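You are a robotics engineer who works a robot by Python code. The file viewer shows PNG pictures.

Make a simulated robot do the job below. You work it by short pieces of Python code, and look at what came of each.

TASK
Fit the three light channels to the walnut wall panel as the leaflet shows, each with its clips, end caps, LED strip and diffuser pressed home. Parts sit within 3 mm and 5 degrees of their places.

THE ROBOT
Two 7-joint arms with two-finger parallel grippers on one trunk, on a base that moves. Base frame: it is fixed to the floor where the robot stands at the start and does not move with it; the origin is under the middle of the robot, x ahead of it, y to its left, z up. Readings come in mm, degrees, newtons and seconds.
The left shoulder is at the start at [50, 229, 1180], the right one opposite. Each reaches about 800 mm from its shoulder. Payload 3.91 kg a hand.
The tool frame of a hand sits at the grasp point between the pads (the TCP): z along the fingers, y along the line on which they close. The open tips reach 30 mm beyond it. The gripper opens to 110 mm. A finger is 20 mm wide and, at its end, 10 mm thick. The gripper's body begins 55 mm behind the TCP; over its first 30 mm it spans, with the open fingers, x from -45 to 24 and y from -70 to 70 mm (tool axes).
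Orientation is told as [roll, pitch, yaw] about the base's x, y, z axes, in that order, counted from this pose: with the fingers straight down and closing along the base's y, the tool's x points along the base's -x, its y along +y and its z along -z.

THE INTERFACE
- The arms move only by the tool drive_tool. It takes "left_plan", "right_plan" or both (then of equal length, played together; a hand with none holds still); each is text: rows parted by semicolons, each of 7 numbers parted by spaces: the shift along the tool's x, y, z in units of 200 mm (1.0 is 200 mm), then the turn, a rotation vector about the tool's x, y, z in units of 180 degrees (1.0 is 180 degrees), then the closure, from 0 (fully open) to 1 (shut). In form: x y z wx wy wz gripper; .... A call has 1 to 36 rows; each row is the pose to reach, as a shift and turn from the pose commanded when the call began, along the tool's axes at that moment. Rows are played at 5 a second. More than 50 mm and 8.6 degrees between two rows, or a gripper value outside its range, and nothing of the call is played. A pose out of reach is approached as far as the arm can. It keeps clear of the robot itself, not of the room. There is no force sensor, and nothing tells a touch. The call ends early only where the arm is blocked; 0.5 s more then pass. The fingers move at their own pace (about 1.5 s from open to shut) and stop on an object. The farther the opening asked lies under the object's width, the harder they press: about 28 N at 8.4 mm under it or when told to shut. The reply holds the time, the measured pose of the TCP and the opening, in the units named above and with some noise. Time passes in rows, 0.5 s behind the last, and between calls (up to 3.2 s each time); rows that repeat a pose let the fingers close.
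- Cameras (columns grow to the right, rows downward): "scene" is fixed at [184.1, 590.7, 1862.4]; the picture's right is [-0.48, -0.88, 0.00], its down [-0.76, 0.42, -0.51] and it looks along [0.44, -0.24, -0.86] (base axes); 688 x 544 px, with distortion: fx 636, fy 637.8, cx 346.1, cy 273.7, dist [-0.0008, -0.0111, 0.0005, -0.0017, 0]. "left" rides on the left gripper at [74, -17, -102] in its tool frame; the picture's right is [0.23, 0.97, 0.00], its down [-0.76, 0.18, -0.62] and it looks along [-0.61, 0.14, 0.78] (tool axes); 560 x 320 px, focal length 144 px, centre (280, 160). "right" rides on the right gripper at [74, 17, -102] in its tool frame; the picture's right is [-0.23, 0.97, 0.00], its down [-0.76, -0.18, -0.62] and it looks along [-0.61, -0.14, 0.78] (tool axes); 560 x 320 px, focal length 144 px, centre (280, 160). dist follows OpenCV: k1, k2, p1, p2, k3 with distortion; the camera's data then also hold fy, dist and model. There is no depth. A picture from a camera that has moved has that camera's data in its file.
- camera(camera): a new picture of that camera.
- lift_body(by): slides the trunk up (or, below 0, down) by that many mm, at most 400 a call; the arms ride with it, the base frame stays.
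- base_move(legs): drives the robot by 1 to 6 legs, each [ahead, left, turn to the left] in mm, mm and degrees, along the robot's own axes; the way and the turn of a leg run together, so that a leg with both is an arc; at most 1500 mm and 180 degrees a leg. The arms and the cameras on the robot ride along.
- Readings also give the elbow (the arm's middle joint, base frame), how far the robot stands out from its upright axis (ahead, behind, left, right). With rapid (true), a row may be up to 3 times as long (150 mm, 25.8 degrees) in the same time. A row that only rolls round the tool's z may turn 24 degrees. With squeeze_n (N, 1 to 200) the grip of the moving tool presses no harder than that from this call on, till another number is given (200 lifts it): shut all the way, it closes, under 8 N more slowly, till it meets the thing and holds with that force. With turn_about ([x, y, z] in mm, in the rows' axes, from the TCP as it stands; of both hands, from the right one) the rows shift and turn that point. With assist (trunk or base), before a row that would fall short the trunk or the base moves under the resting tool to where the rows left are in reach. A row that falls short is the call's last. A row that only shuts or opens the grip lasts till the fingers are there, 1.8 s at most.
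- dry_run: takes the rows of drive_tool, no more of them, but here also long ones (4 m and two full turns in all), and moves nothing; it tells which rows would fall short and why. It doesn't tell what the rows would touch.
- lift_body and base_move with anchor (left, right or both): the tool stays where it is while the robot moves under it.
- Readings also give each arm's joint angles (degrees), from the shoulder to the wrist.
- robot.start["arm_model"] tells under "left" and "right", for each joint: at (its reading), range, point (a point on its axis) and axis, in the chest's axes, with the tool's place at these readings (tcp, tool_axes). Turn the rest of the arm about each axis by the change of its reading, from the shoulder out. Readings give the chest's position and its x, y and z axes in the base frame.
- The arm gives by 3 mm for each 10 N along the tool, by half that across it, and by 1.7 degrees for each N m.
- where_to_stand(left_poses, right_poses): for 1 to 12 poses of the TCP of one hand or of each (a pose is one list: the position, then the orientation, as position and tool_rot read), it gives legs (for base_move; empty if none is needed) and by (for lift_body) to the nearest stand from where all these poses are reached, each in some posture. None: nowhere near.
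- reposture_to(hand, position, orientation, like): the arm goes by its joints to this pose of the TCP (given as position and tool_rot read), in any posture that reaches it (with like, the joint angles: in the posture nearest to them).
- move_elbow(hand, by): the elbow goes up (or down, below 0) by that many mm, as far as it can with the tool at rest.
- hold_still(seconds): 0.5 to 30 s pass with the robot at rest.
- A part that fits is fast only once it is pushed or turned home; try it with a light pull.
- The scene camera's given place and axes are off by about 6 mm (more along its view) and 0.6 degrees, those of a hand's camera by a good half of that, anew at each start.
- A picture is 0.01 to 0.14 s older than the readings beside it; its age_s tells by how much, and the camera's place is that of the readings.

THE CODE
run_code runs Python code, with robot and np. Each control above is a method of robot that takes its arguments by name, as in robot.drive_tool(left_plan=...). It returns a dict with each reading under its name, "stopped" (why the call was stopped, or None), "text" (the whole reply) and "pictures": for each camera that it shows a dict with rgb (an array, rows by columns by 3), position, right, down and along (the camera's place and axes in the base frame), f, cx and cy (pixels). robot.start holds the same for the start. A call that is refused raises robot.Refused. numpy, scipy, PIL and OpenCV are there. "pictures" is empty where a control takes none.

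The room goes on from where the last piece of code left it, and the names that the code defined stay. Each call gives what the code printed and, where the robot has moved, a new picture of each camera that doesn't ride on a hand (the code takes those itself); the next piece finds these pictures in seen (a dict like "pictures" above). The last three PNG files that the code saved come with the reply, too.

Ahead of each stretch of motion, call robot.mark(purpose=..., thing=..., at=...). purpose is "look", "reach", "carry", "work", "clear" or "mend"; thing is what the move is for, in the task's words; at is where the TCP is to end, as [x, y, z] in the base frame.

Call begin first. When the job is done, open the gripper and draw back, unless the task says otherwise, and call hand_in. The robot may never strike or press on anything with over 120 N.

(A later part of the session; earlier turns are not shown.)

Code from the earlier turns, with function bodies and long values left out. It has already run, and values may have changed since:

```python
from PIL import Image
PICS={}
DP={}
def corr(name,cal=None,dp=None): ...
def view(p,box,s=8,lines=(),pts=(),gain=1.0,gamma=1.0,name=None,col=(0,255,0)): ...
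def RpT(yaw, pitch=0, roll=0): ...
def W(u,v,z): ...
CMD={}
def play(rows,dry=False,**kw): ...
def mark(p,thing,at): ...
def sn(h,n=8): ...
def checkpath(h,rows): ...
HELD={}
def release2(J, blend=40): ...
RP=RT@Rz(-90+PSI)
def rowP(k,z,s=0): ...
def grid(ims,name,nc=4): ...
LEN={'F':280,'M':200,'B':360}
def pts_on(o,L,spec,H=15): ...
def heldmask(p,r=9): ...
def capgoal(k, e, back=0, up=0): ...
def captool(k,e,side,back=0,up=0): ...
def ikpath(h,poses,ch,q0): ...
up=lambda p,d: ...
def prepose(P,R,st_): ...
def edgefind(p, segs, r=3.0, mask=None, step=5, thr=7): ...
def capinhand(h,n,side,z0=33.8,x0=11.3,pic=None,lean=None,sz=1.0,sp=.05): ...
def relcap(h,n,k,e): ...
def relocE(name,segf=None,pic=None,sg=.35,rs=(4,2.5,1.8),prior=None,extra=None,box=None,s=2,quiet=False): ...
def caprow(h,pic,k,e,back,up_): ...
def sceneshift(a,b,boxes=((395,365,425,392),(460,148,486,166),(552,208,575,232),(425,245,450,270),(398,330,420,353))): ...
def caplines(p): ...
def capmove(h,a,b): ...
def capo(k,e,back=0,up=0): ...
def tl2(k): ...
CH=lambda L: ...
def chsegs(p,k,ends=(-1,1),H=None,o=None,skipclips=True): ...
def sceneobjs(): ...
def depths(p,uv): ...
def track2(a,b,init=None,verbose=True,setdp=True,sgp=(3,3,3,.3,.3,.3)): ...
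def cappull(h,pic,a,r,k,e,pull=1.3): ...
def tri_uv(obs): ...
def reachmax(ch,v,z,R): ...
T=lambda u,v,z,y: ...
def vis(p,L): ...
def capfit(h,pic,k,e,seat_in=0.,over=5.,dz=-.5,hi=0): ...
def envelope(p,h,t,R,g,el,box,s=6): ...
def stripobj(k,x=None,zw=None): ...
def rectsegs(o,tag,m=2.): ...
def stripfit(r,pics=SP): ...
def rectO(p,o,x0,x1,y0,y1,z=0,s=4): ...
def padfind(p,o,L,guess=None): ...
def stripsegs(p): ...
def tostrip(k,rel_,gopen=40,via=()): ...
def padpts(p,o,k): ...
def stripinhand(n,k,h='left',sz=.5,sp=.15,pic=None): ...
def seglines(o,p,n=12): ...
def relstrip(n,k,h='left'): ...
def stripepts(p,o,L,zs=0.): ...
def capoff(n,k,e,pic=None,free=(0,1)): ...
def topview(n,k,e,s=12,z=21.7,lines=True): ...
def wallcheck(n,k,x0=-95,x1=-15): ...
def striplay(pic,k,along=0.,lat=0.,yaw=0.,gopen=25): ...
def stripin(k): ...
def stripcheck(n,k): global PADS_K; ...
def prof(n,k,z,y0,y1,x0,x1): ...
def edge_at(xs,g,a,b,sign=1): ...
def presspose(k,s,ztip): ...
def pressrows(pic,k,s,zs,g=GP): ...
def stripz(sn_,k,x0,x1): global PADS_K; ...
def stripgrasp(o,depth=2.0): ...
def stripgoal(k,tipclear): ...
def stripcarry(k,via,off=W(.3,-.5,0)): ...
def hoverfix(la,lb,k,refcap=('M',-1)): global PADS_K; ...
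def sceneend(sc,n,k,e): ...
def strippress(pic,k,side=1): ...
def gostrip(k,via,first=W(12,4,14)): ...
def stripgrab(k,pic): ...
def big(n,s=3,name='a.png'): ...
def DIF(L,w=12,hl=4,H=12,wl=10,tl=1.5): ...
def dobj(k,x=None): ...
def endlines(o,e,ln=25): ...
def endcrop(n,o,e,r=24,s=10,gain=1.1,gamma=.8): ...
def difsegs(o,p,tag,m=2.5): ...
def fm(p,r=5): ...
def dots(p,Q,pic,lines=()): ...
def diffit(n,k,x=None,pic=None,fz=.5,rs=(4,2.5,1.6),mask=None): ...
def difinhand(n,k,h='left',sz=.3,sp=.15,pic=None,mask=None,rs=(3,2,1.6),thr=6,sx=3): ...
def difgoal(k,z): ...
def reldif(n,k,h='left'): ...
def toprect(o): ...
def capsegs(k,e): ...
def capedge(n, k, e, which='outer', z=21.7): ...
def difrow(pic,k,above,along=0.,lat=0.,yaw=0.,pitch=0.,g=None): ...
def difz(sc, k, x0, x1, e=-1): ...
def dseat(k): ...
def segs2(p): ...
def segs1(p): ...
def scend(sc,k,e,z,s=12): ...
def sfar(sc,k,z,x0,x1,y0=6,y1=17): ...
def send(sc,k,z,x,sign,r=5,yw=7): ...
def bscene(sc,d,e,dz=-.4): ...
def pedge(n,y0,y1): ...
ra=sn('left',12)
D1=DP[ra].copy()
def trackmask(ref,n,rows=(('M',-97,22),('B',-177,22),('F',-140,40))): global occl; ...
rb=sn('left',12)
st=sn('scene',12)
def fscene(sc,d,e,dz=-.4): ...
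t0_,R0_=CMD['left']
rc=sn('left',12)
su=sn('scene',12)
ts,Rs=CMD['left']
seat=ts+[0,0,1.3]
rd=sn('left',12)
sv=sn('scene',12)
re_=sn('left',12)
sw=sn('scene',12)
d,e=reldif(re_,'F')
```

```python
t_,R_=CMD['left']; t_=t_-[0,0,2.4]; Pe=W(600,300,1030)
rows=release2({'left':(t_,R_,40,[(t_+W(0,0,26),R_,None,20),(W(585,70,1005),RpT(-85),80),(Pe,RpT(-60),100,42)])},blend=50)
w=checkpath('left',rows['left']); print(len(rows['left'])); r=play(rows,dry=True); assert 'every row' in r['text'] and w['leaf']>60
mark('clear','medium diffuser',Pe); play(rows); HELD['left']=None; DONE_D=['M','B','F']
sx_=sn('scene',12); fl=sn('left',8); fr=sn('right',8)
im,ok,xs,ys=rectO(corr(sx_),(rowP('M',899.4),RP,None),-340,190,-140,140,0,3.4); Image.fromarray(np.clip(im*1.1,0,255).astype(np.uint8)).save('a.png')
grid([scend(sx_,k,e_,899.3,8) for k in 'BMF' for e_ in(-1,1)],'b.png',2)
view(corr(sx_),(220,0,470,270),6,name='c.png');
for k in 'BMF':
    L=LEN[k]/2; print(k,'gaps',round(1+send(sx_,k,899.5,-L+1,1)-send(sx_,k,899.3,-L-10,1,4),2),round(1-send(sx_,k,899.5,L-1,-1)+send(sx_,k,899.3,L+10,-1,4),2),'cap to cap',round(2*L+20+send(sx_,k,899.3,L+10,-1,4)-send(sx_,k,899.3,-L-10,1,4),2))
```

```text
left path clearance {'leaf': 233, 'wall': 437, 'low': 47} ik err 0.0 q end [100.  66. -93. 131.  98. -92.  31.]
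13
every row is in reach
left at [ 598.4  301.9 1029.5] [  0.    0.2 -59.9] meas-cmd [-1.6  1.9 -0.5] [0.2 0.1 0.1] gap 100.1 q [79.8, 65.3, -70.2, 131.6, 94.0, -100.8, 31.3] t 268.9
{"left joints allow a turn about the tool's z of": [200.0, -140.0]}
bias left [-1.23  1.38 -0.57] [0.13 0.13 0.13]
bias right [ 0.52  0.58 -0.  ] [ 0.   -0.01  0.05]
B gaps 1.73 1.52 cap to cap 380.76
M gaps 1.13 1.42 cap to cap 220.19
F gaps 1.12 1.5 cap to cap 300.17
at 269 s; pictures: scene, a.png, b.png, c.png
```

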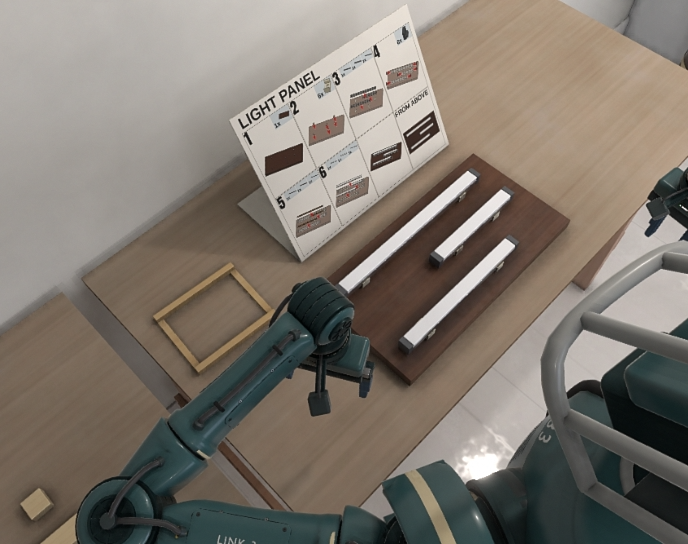

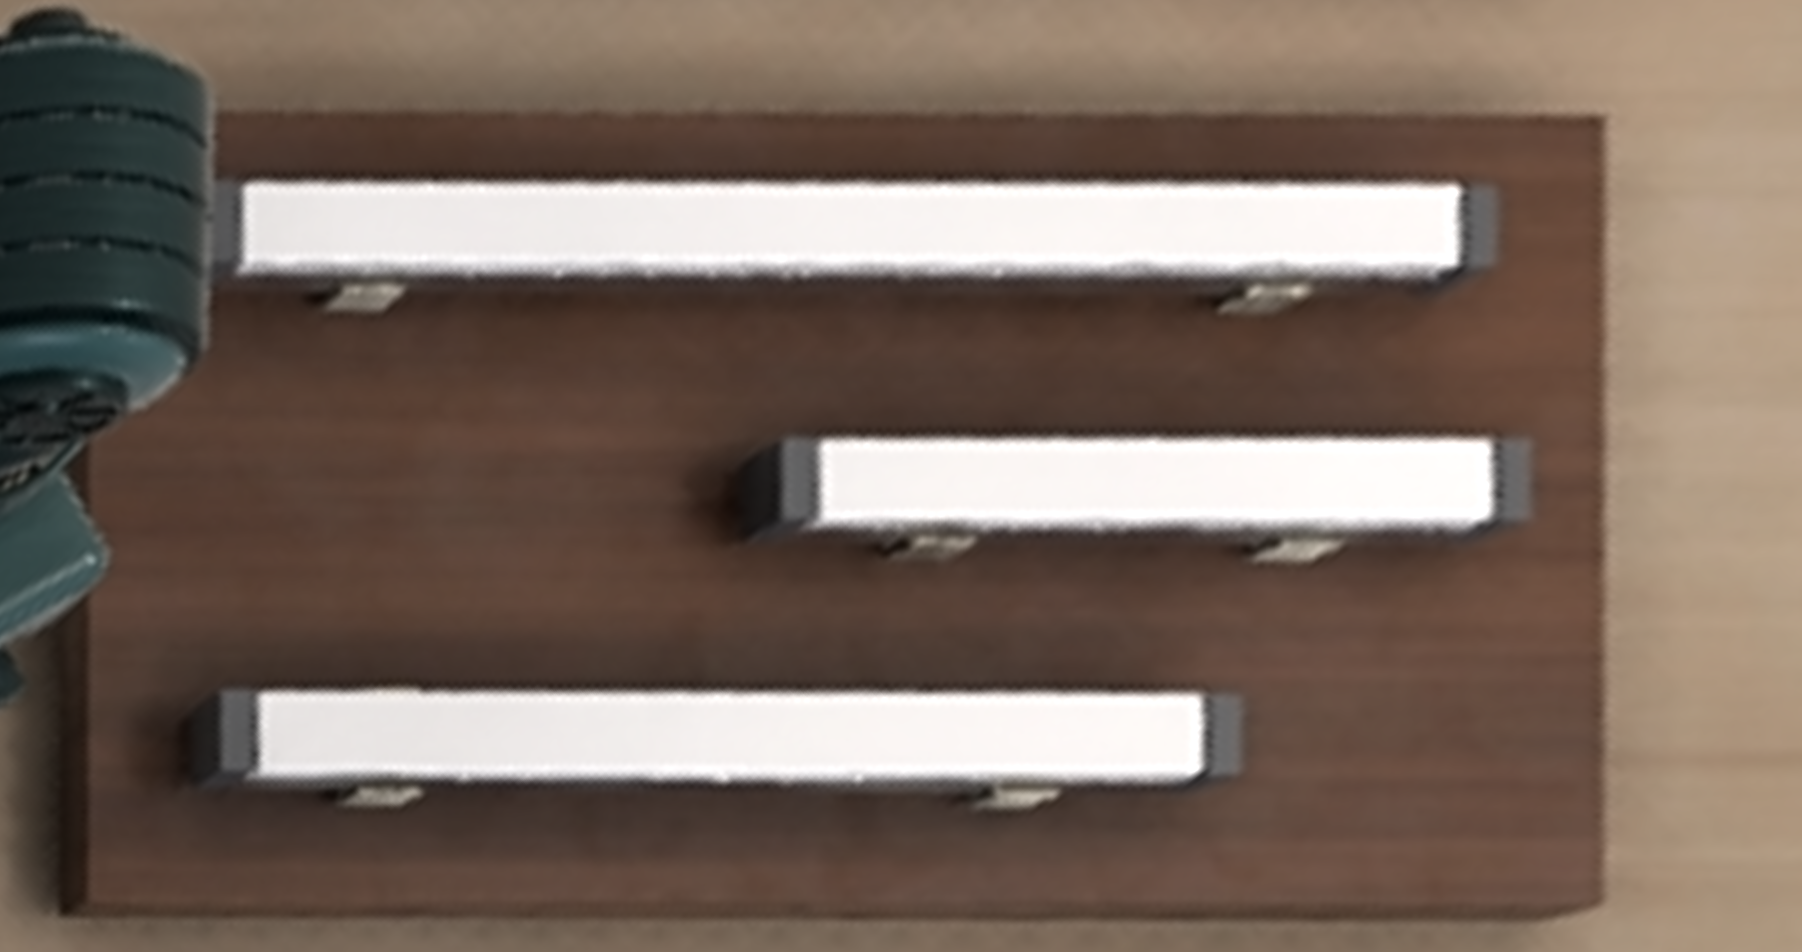

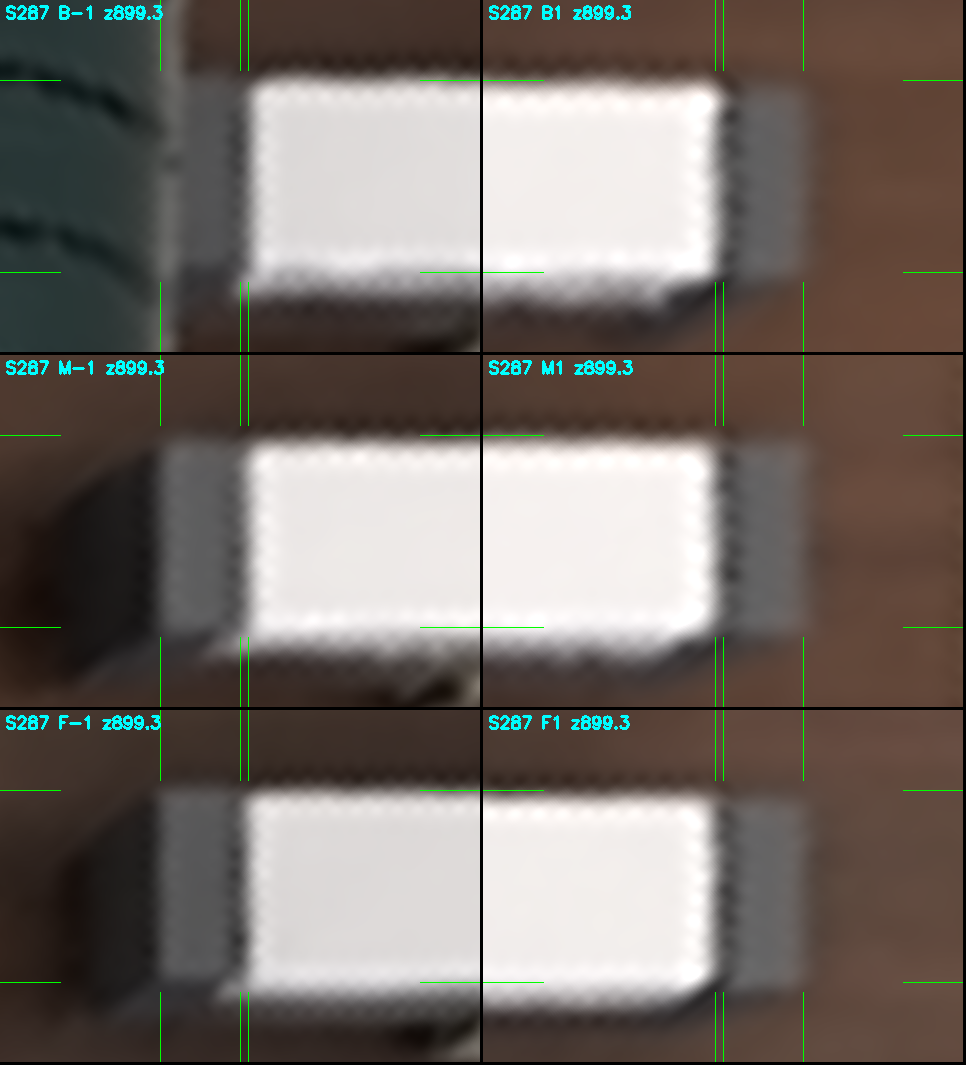

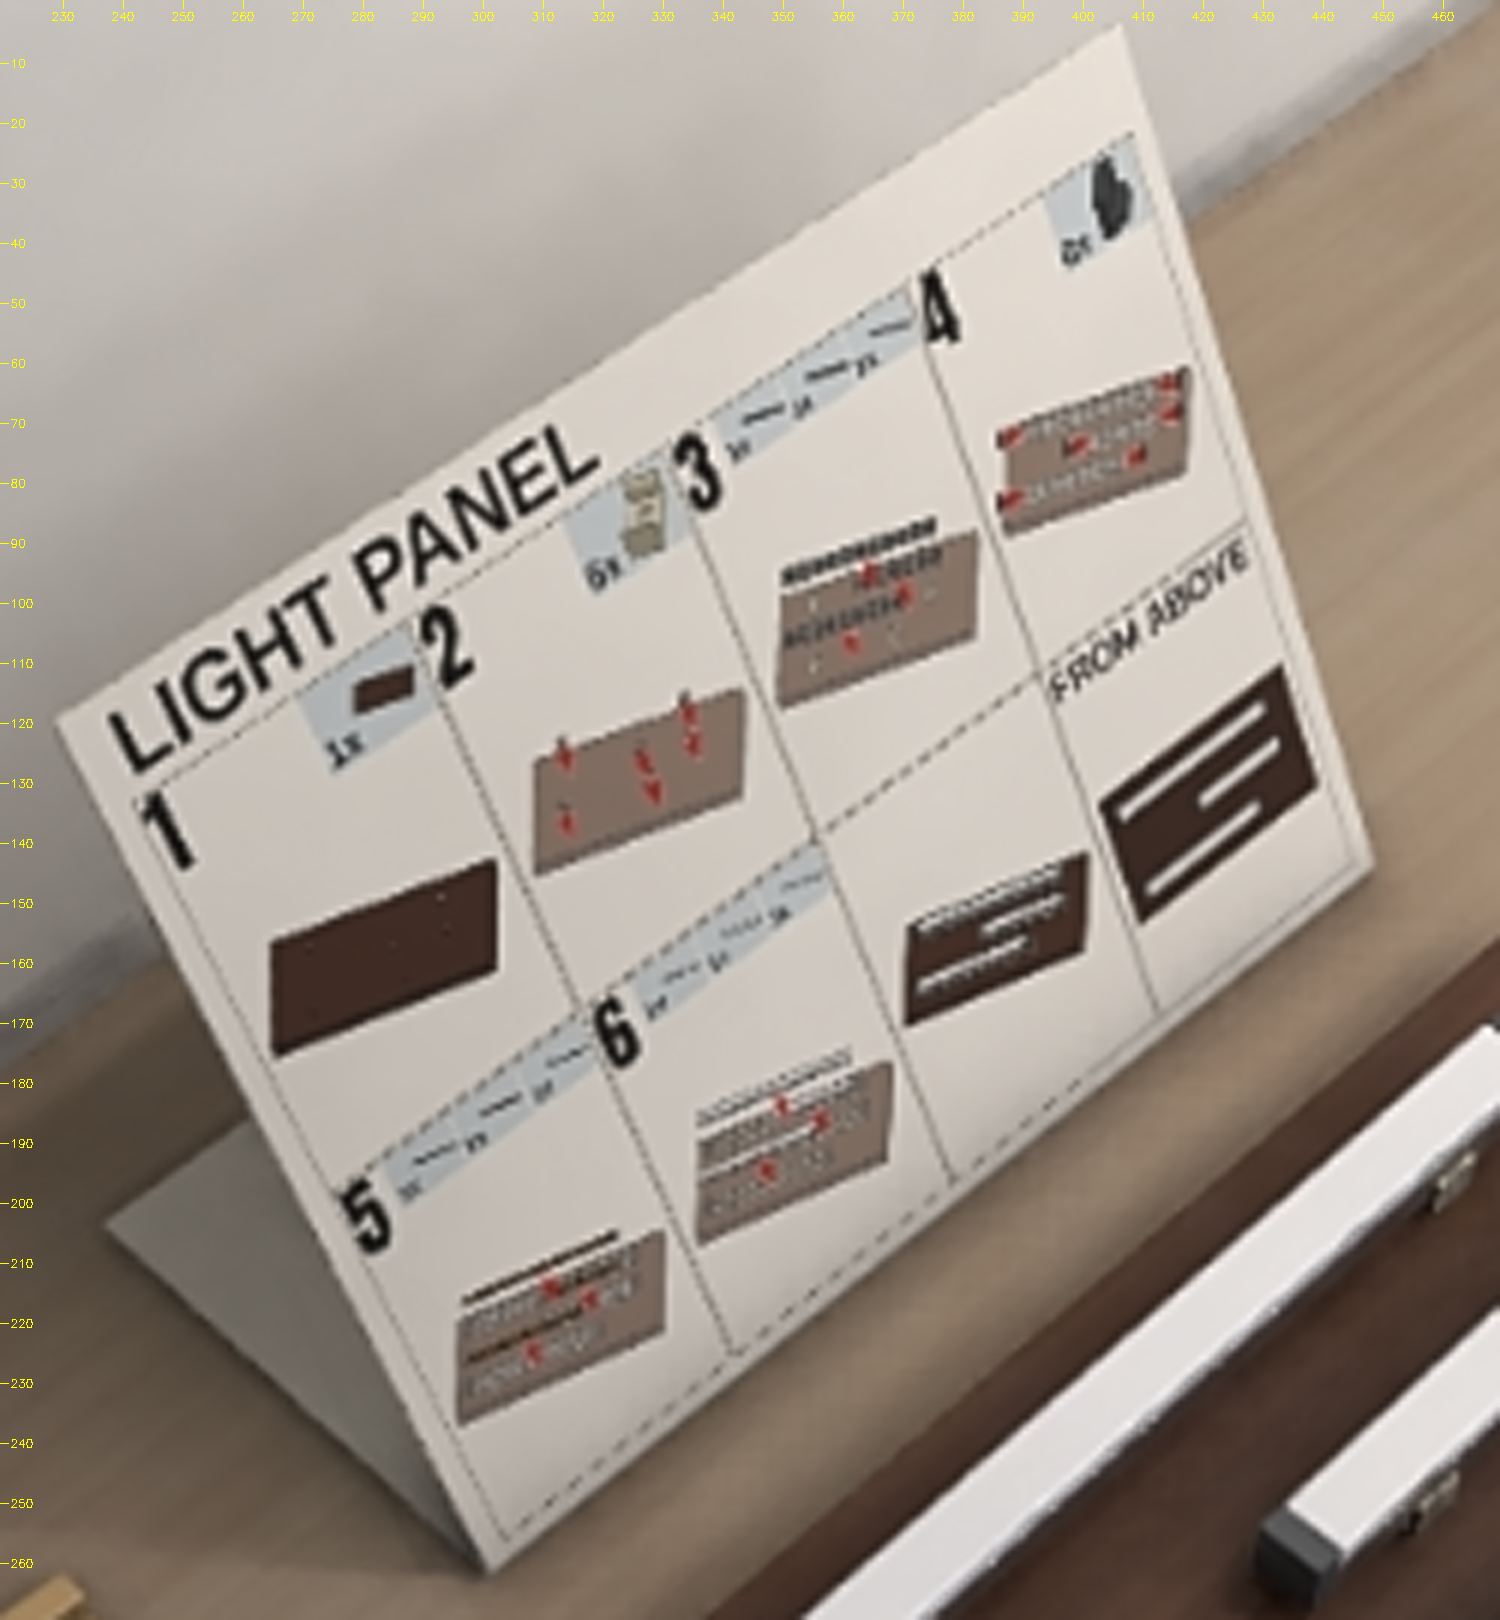

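```python
a=np.clip(robot.start['pictures']['scene']['rgb'],0,255).astype(np.uint8); b=np.clip(PICS[sx_]['rgb'],0,255).astype(np.uint8)
Image.fromarray(np.hstack([a,b])).resize((1926,762),Image.BICUBIC).save('a.png'); big(fl,3,'b.png'); big(fr,2,'c.png')
```

```text
at 269 s; pictures: a.png, b.png, c.png
```

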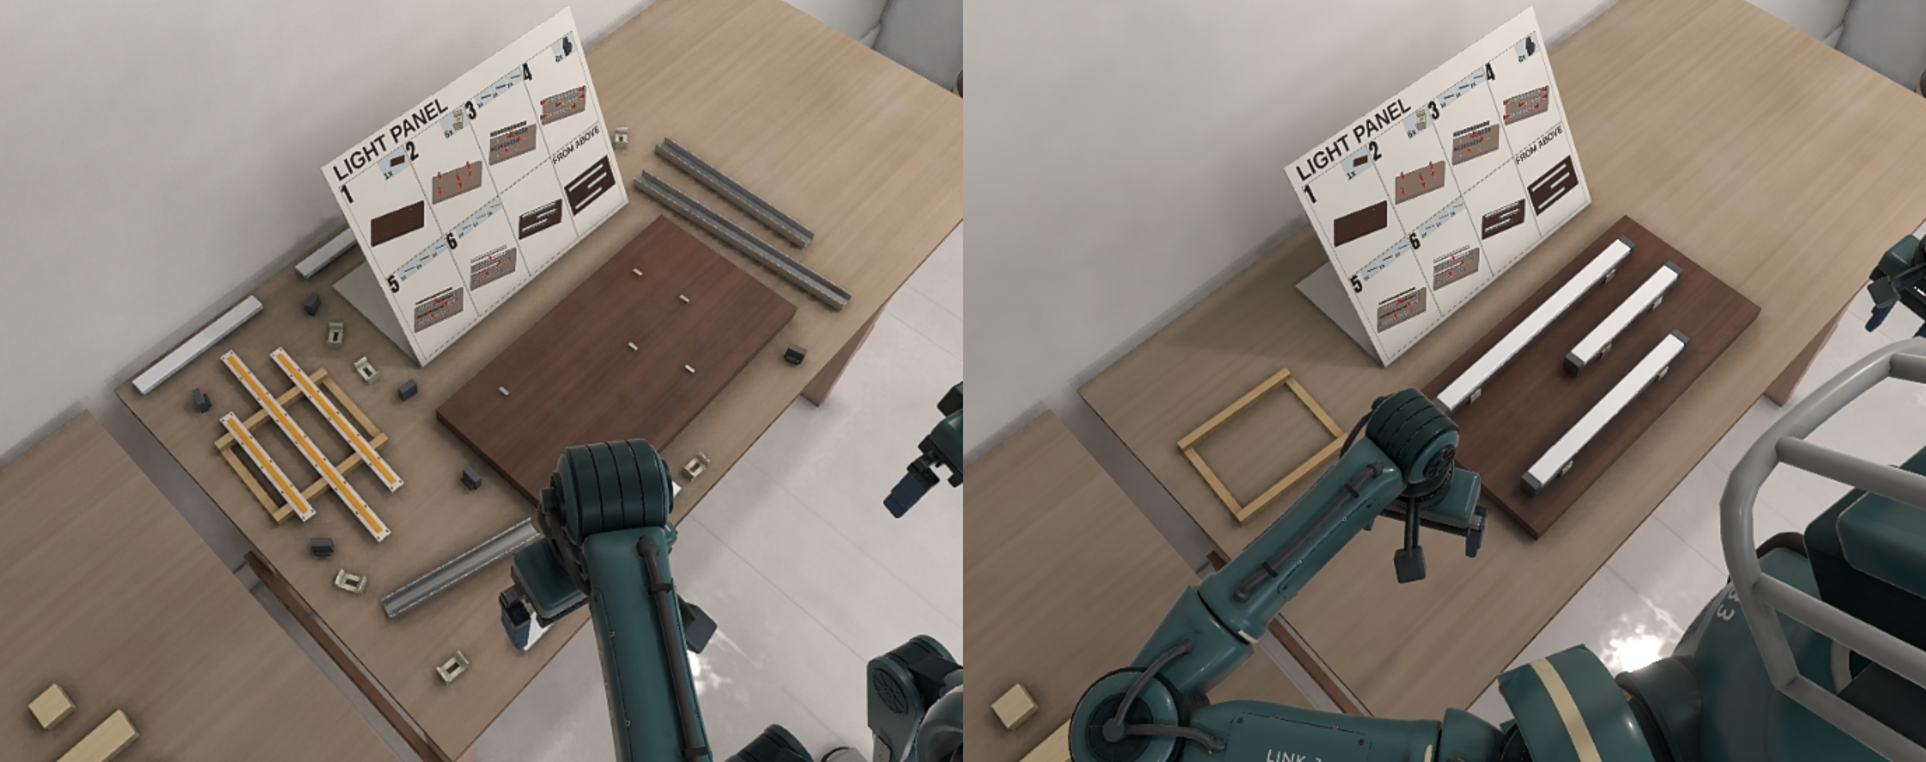

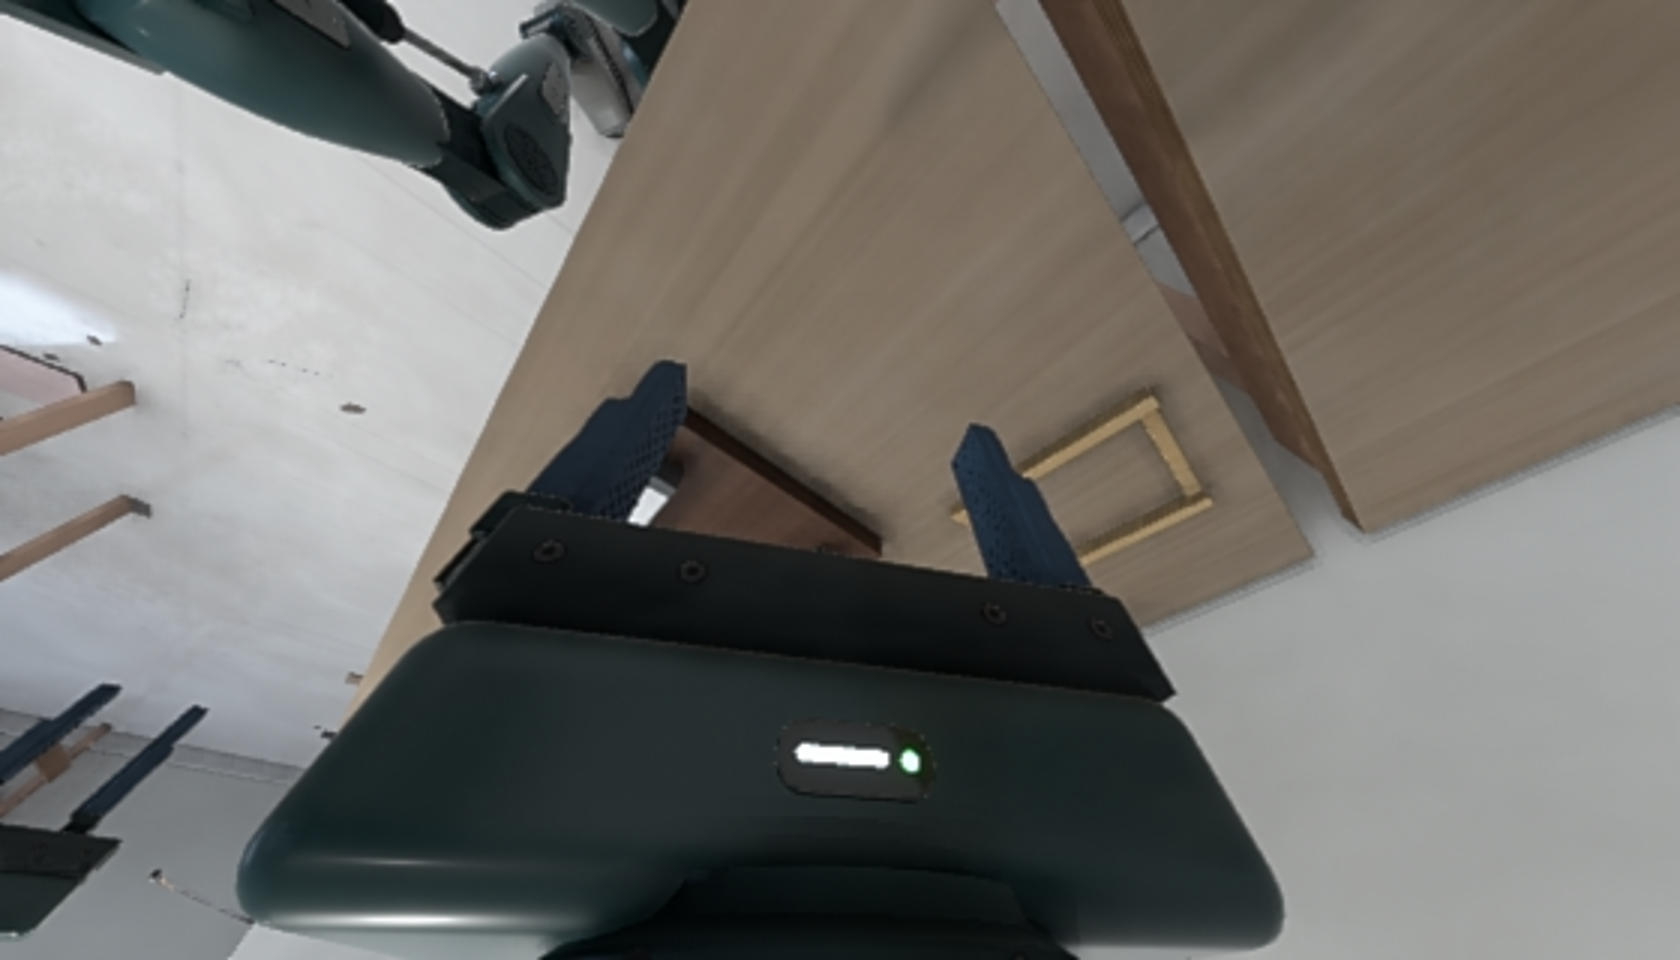

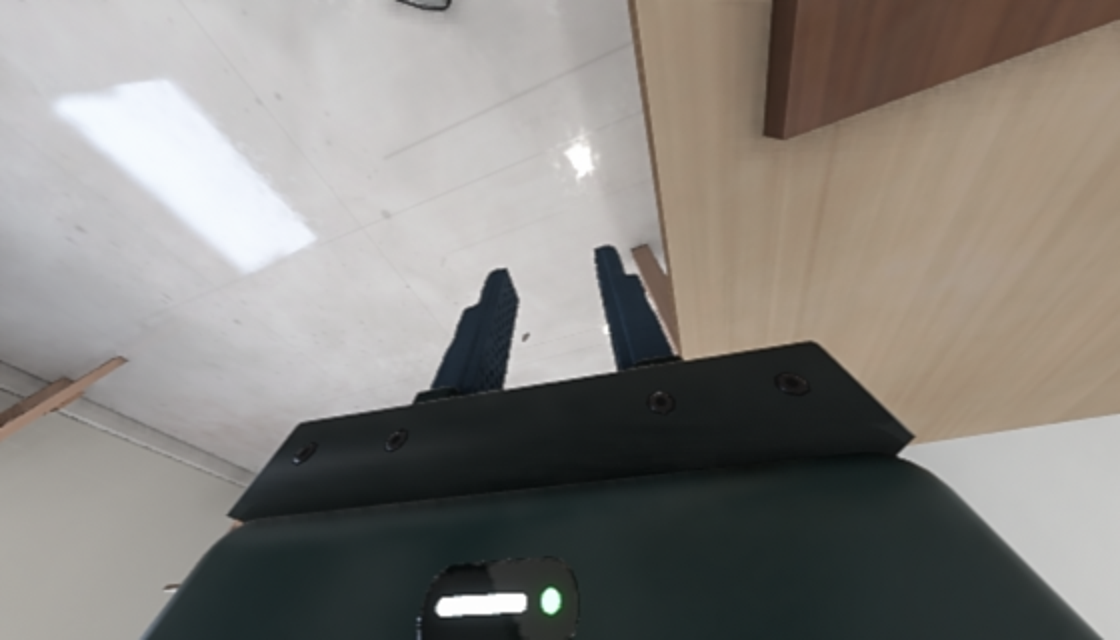

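Request:
hand_in()

```text
Handed in.
```

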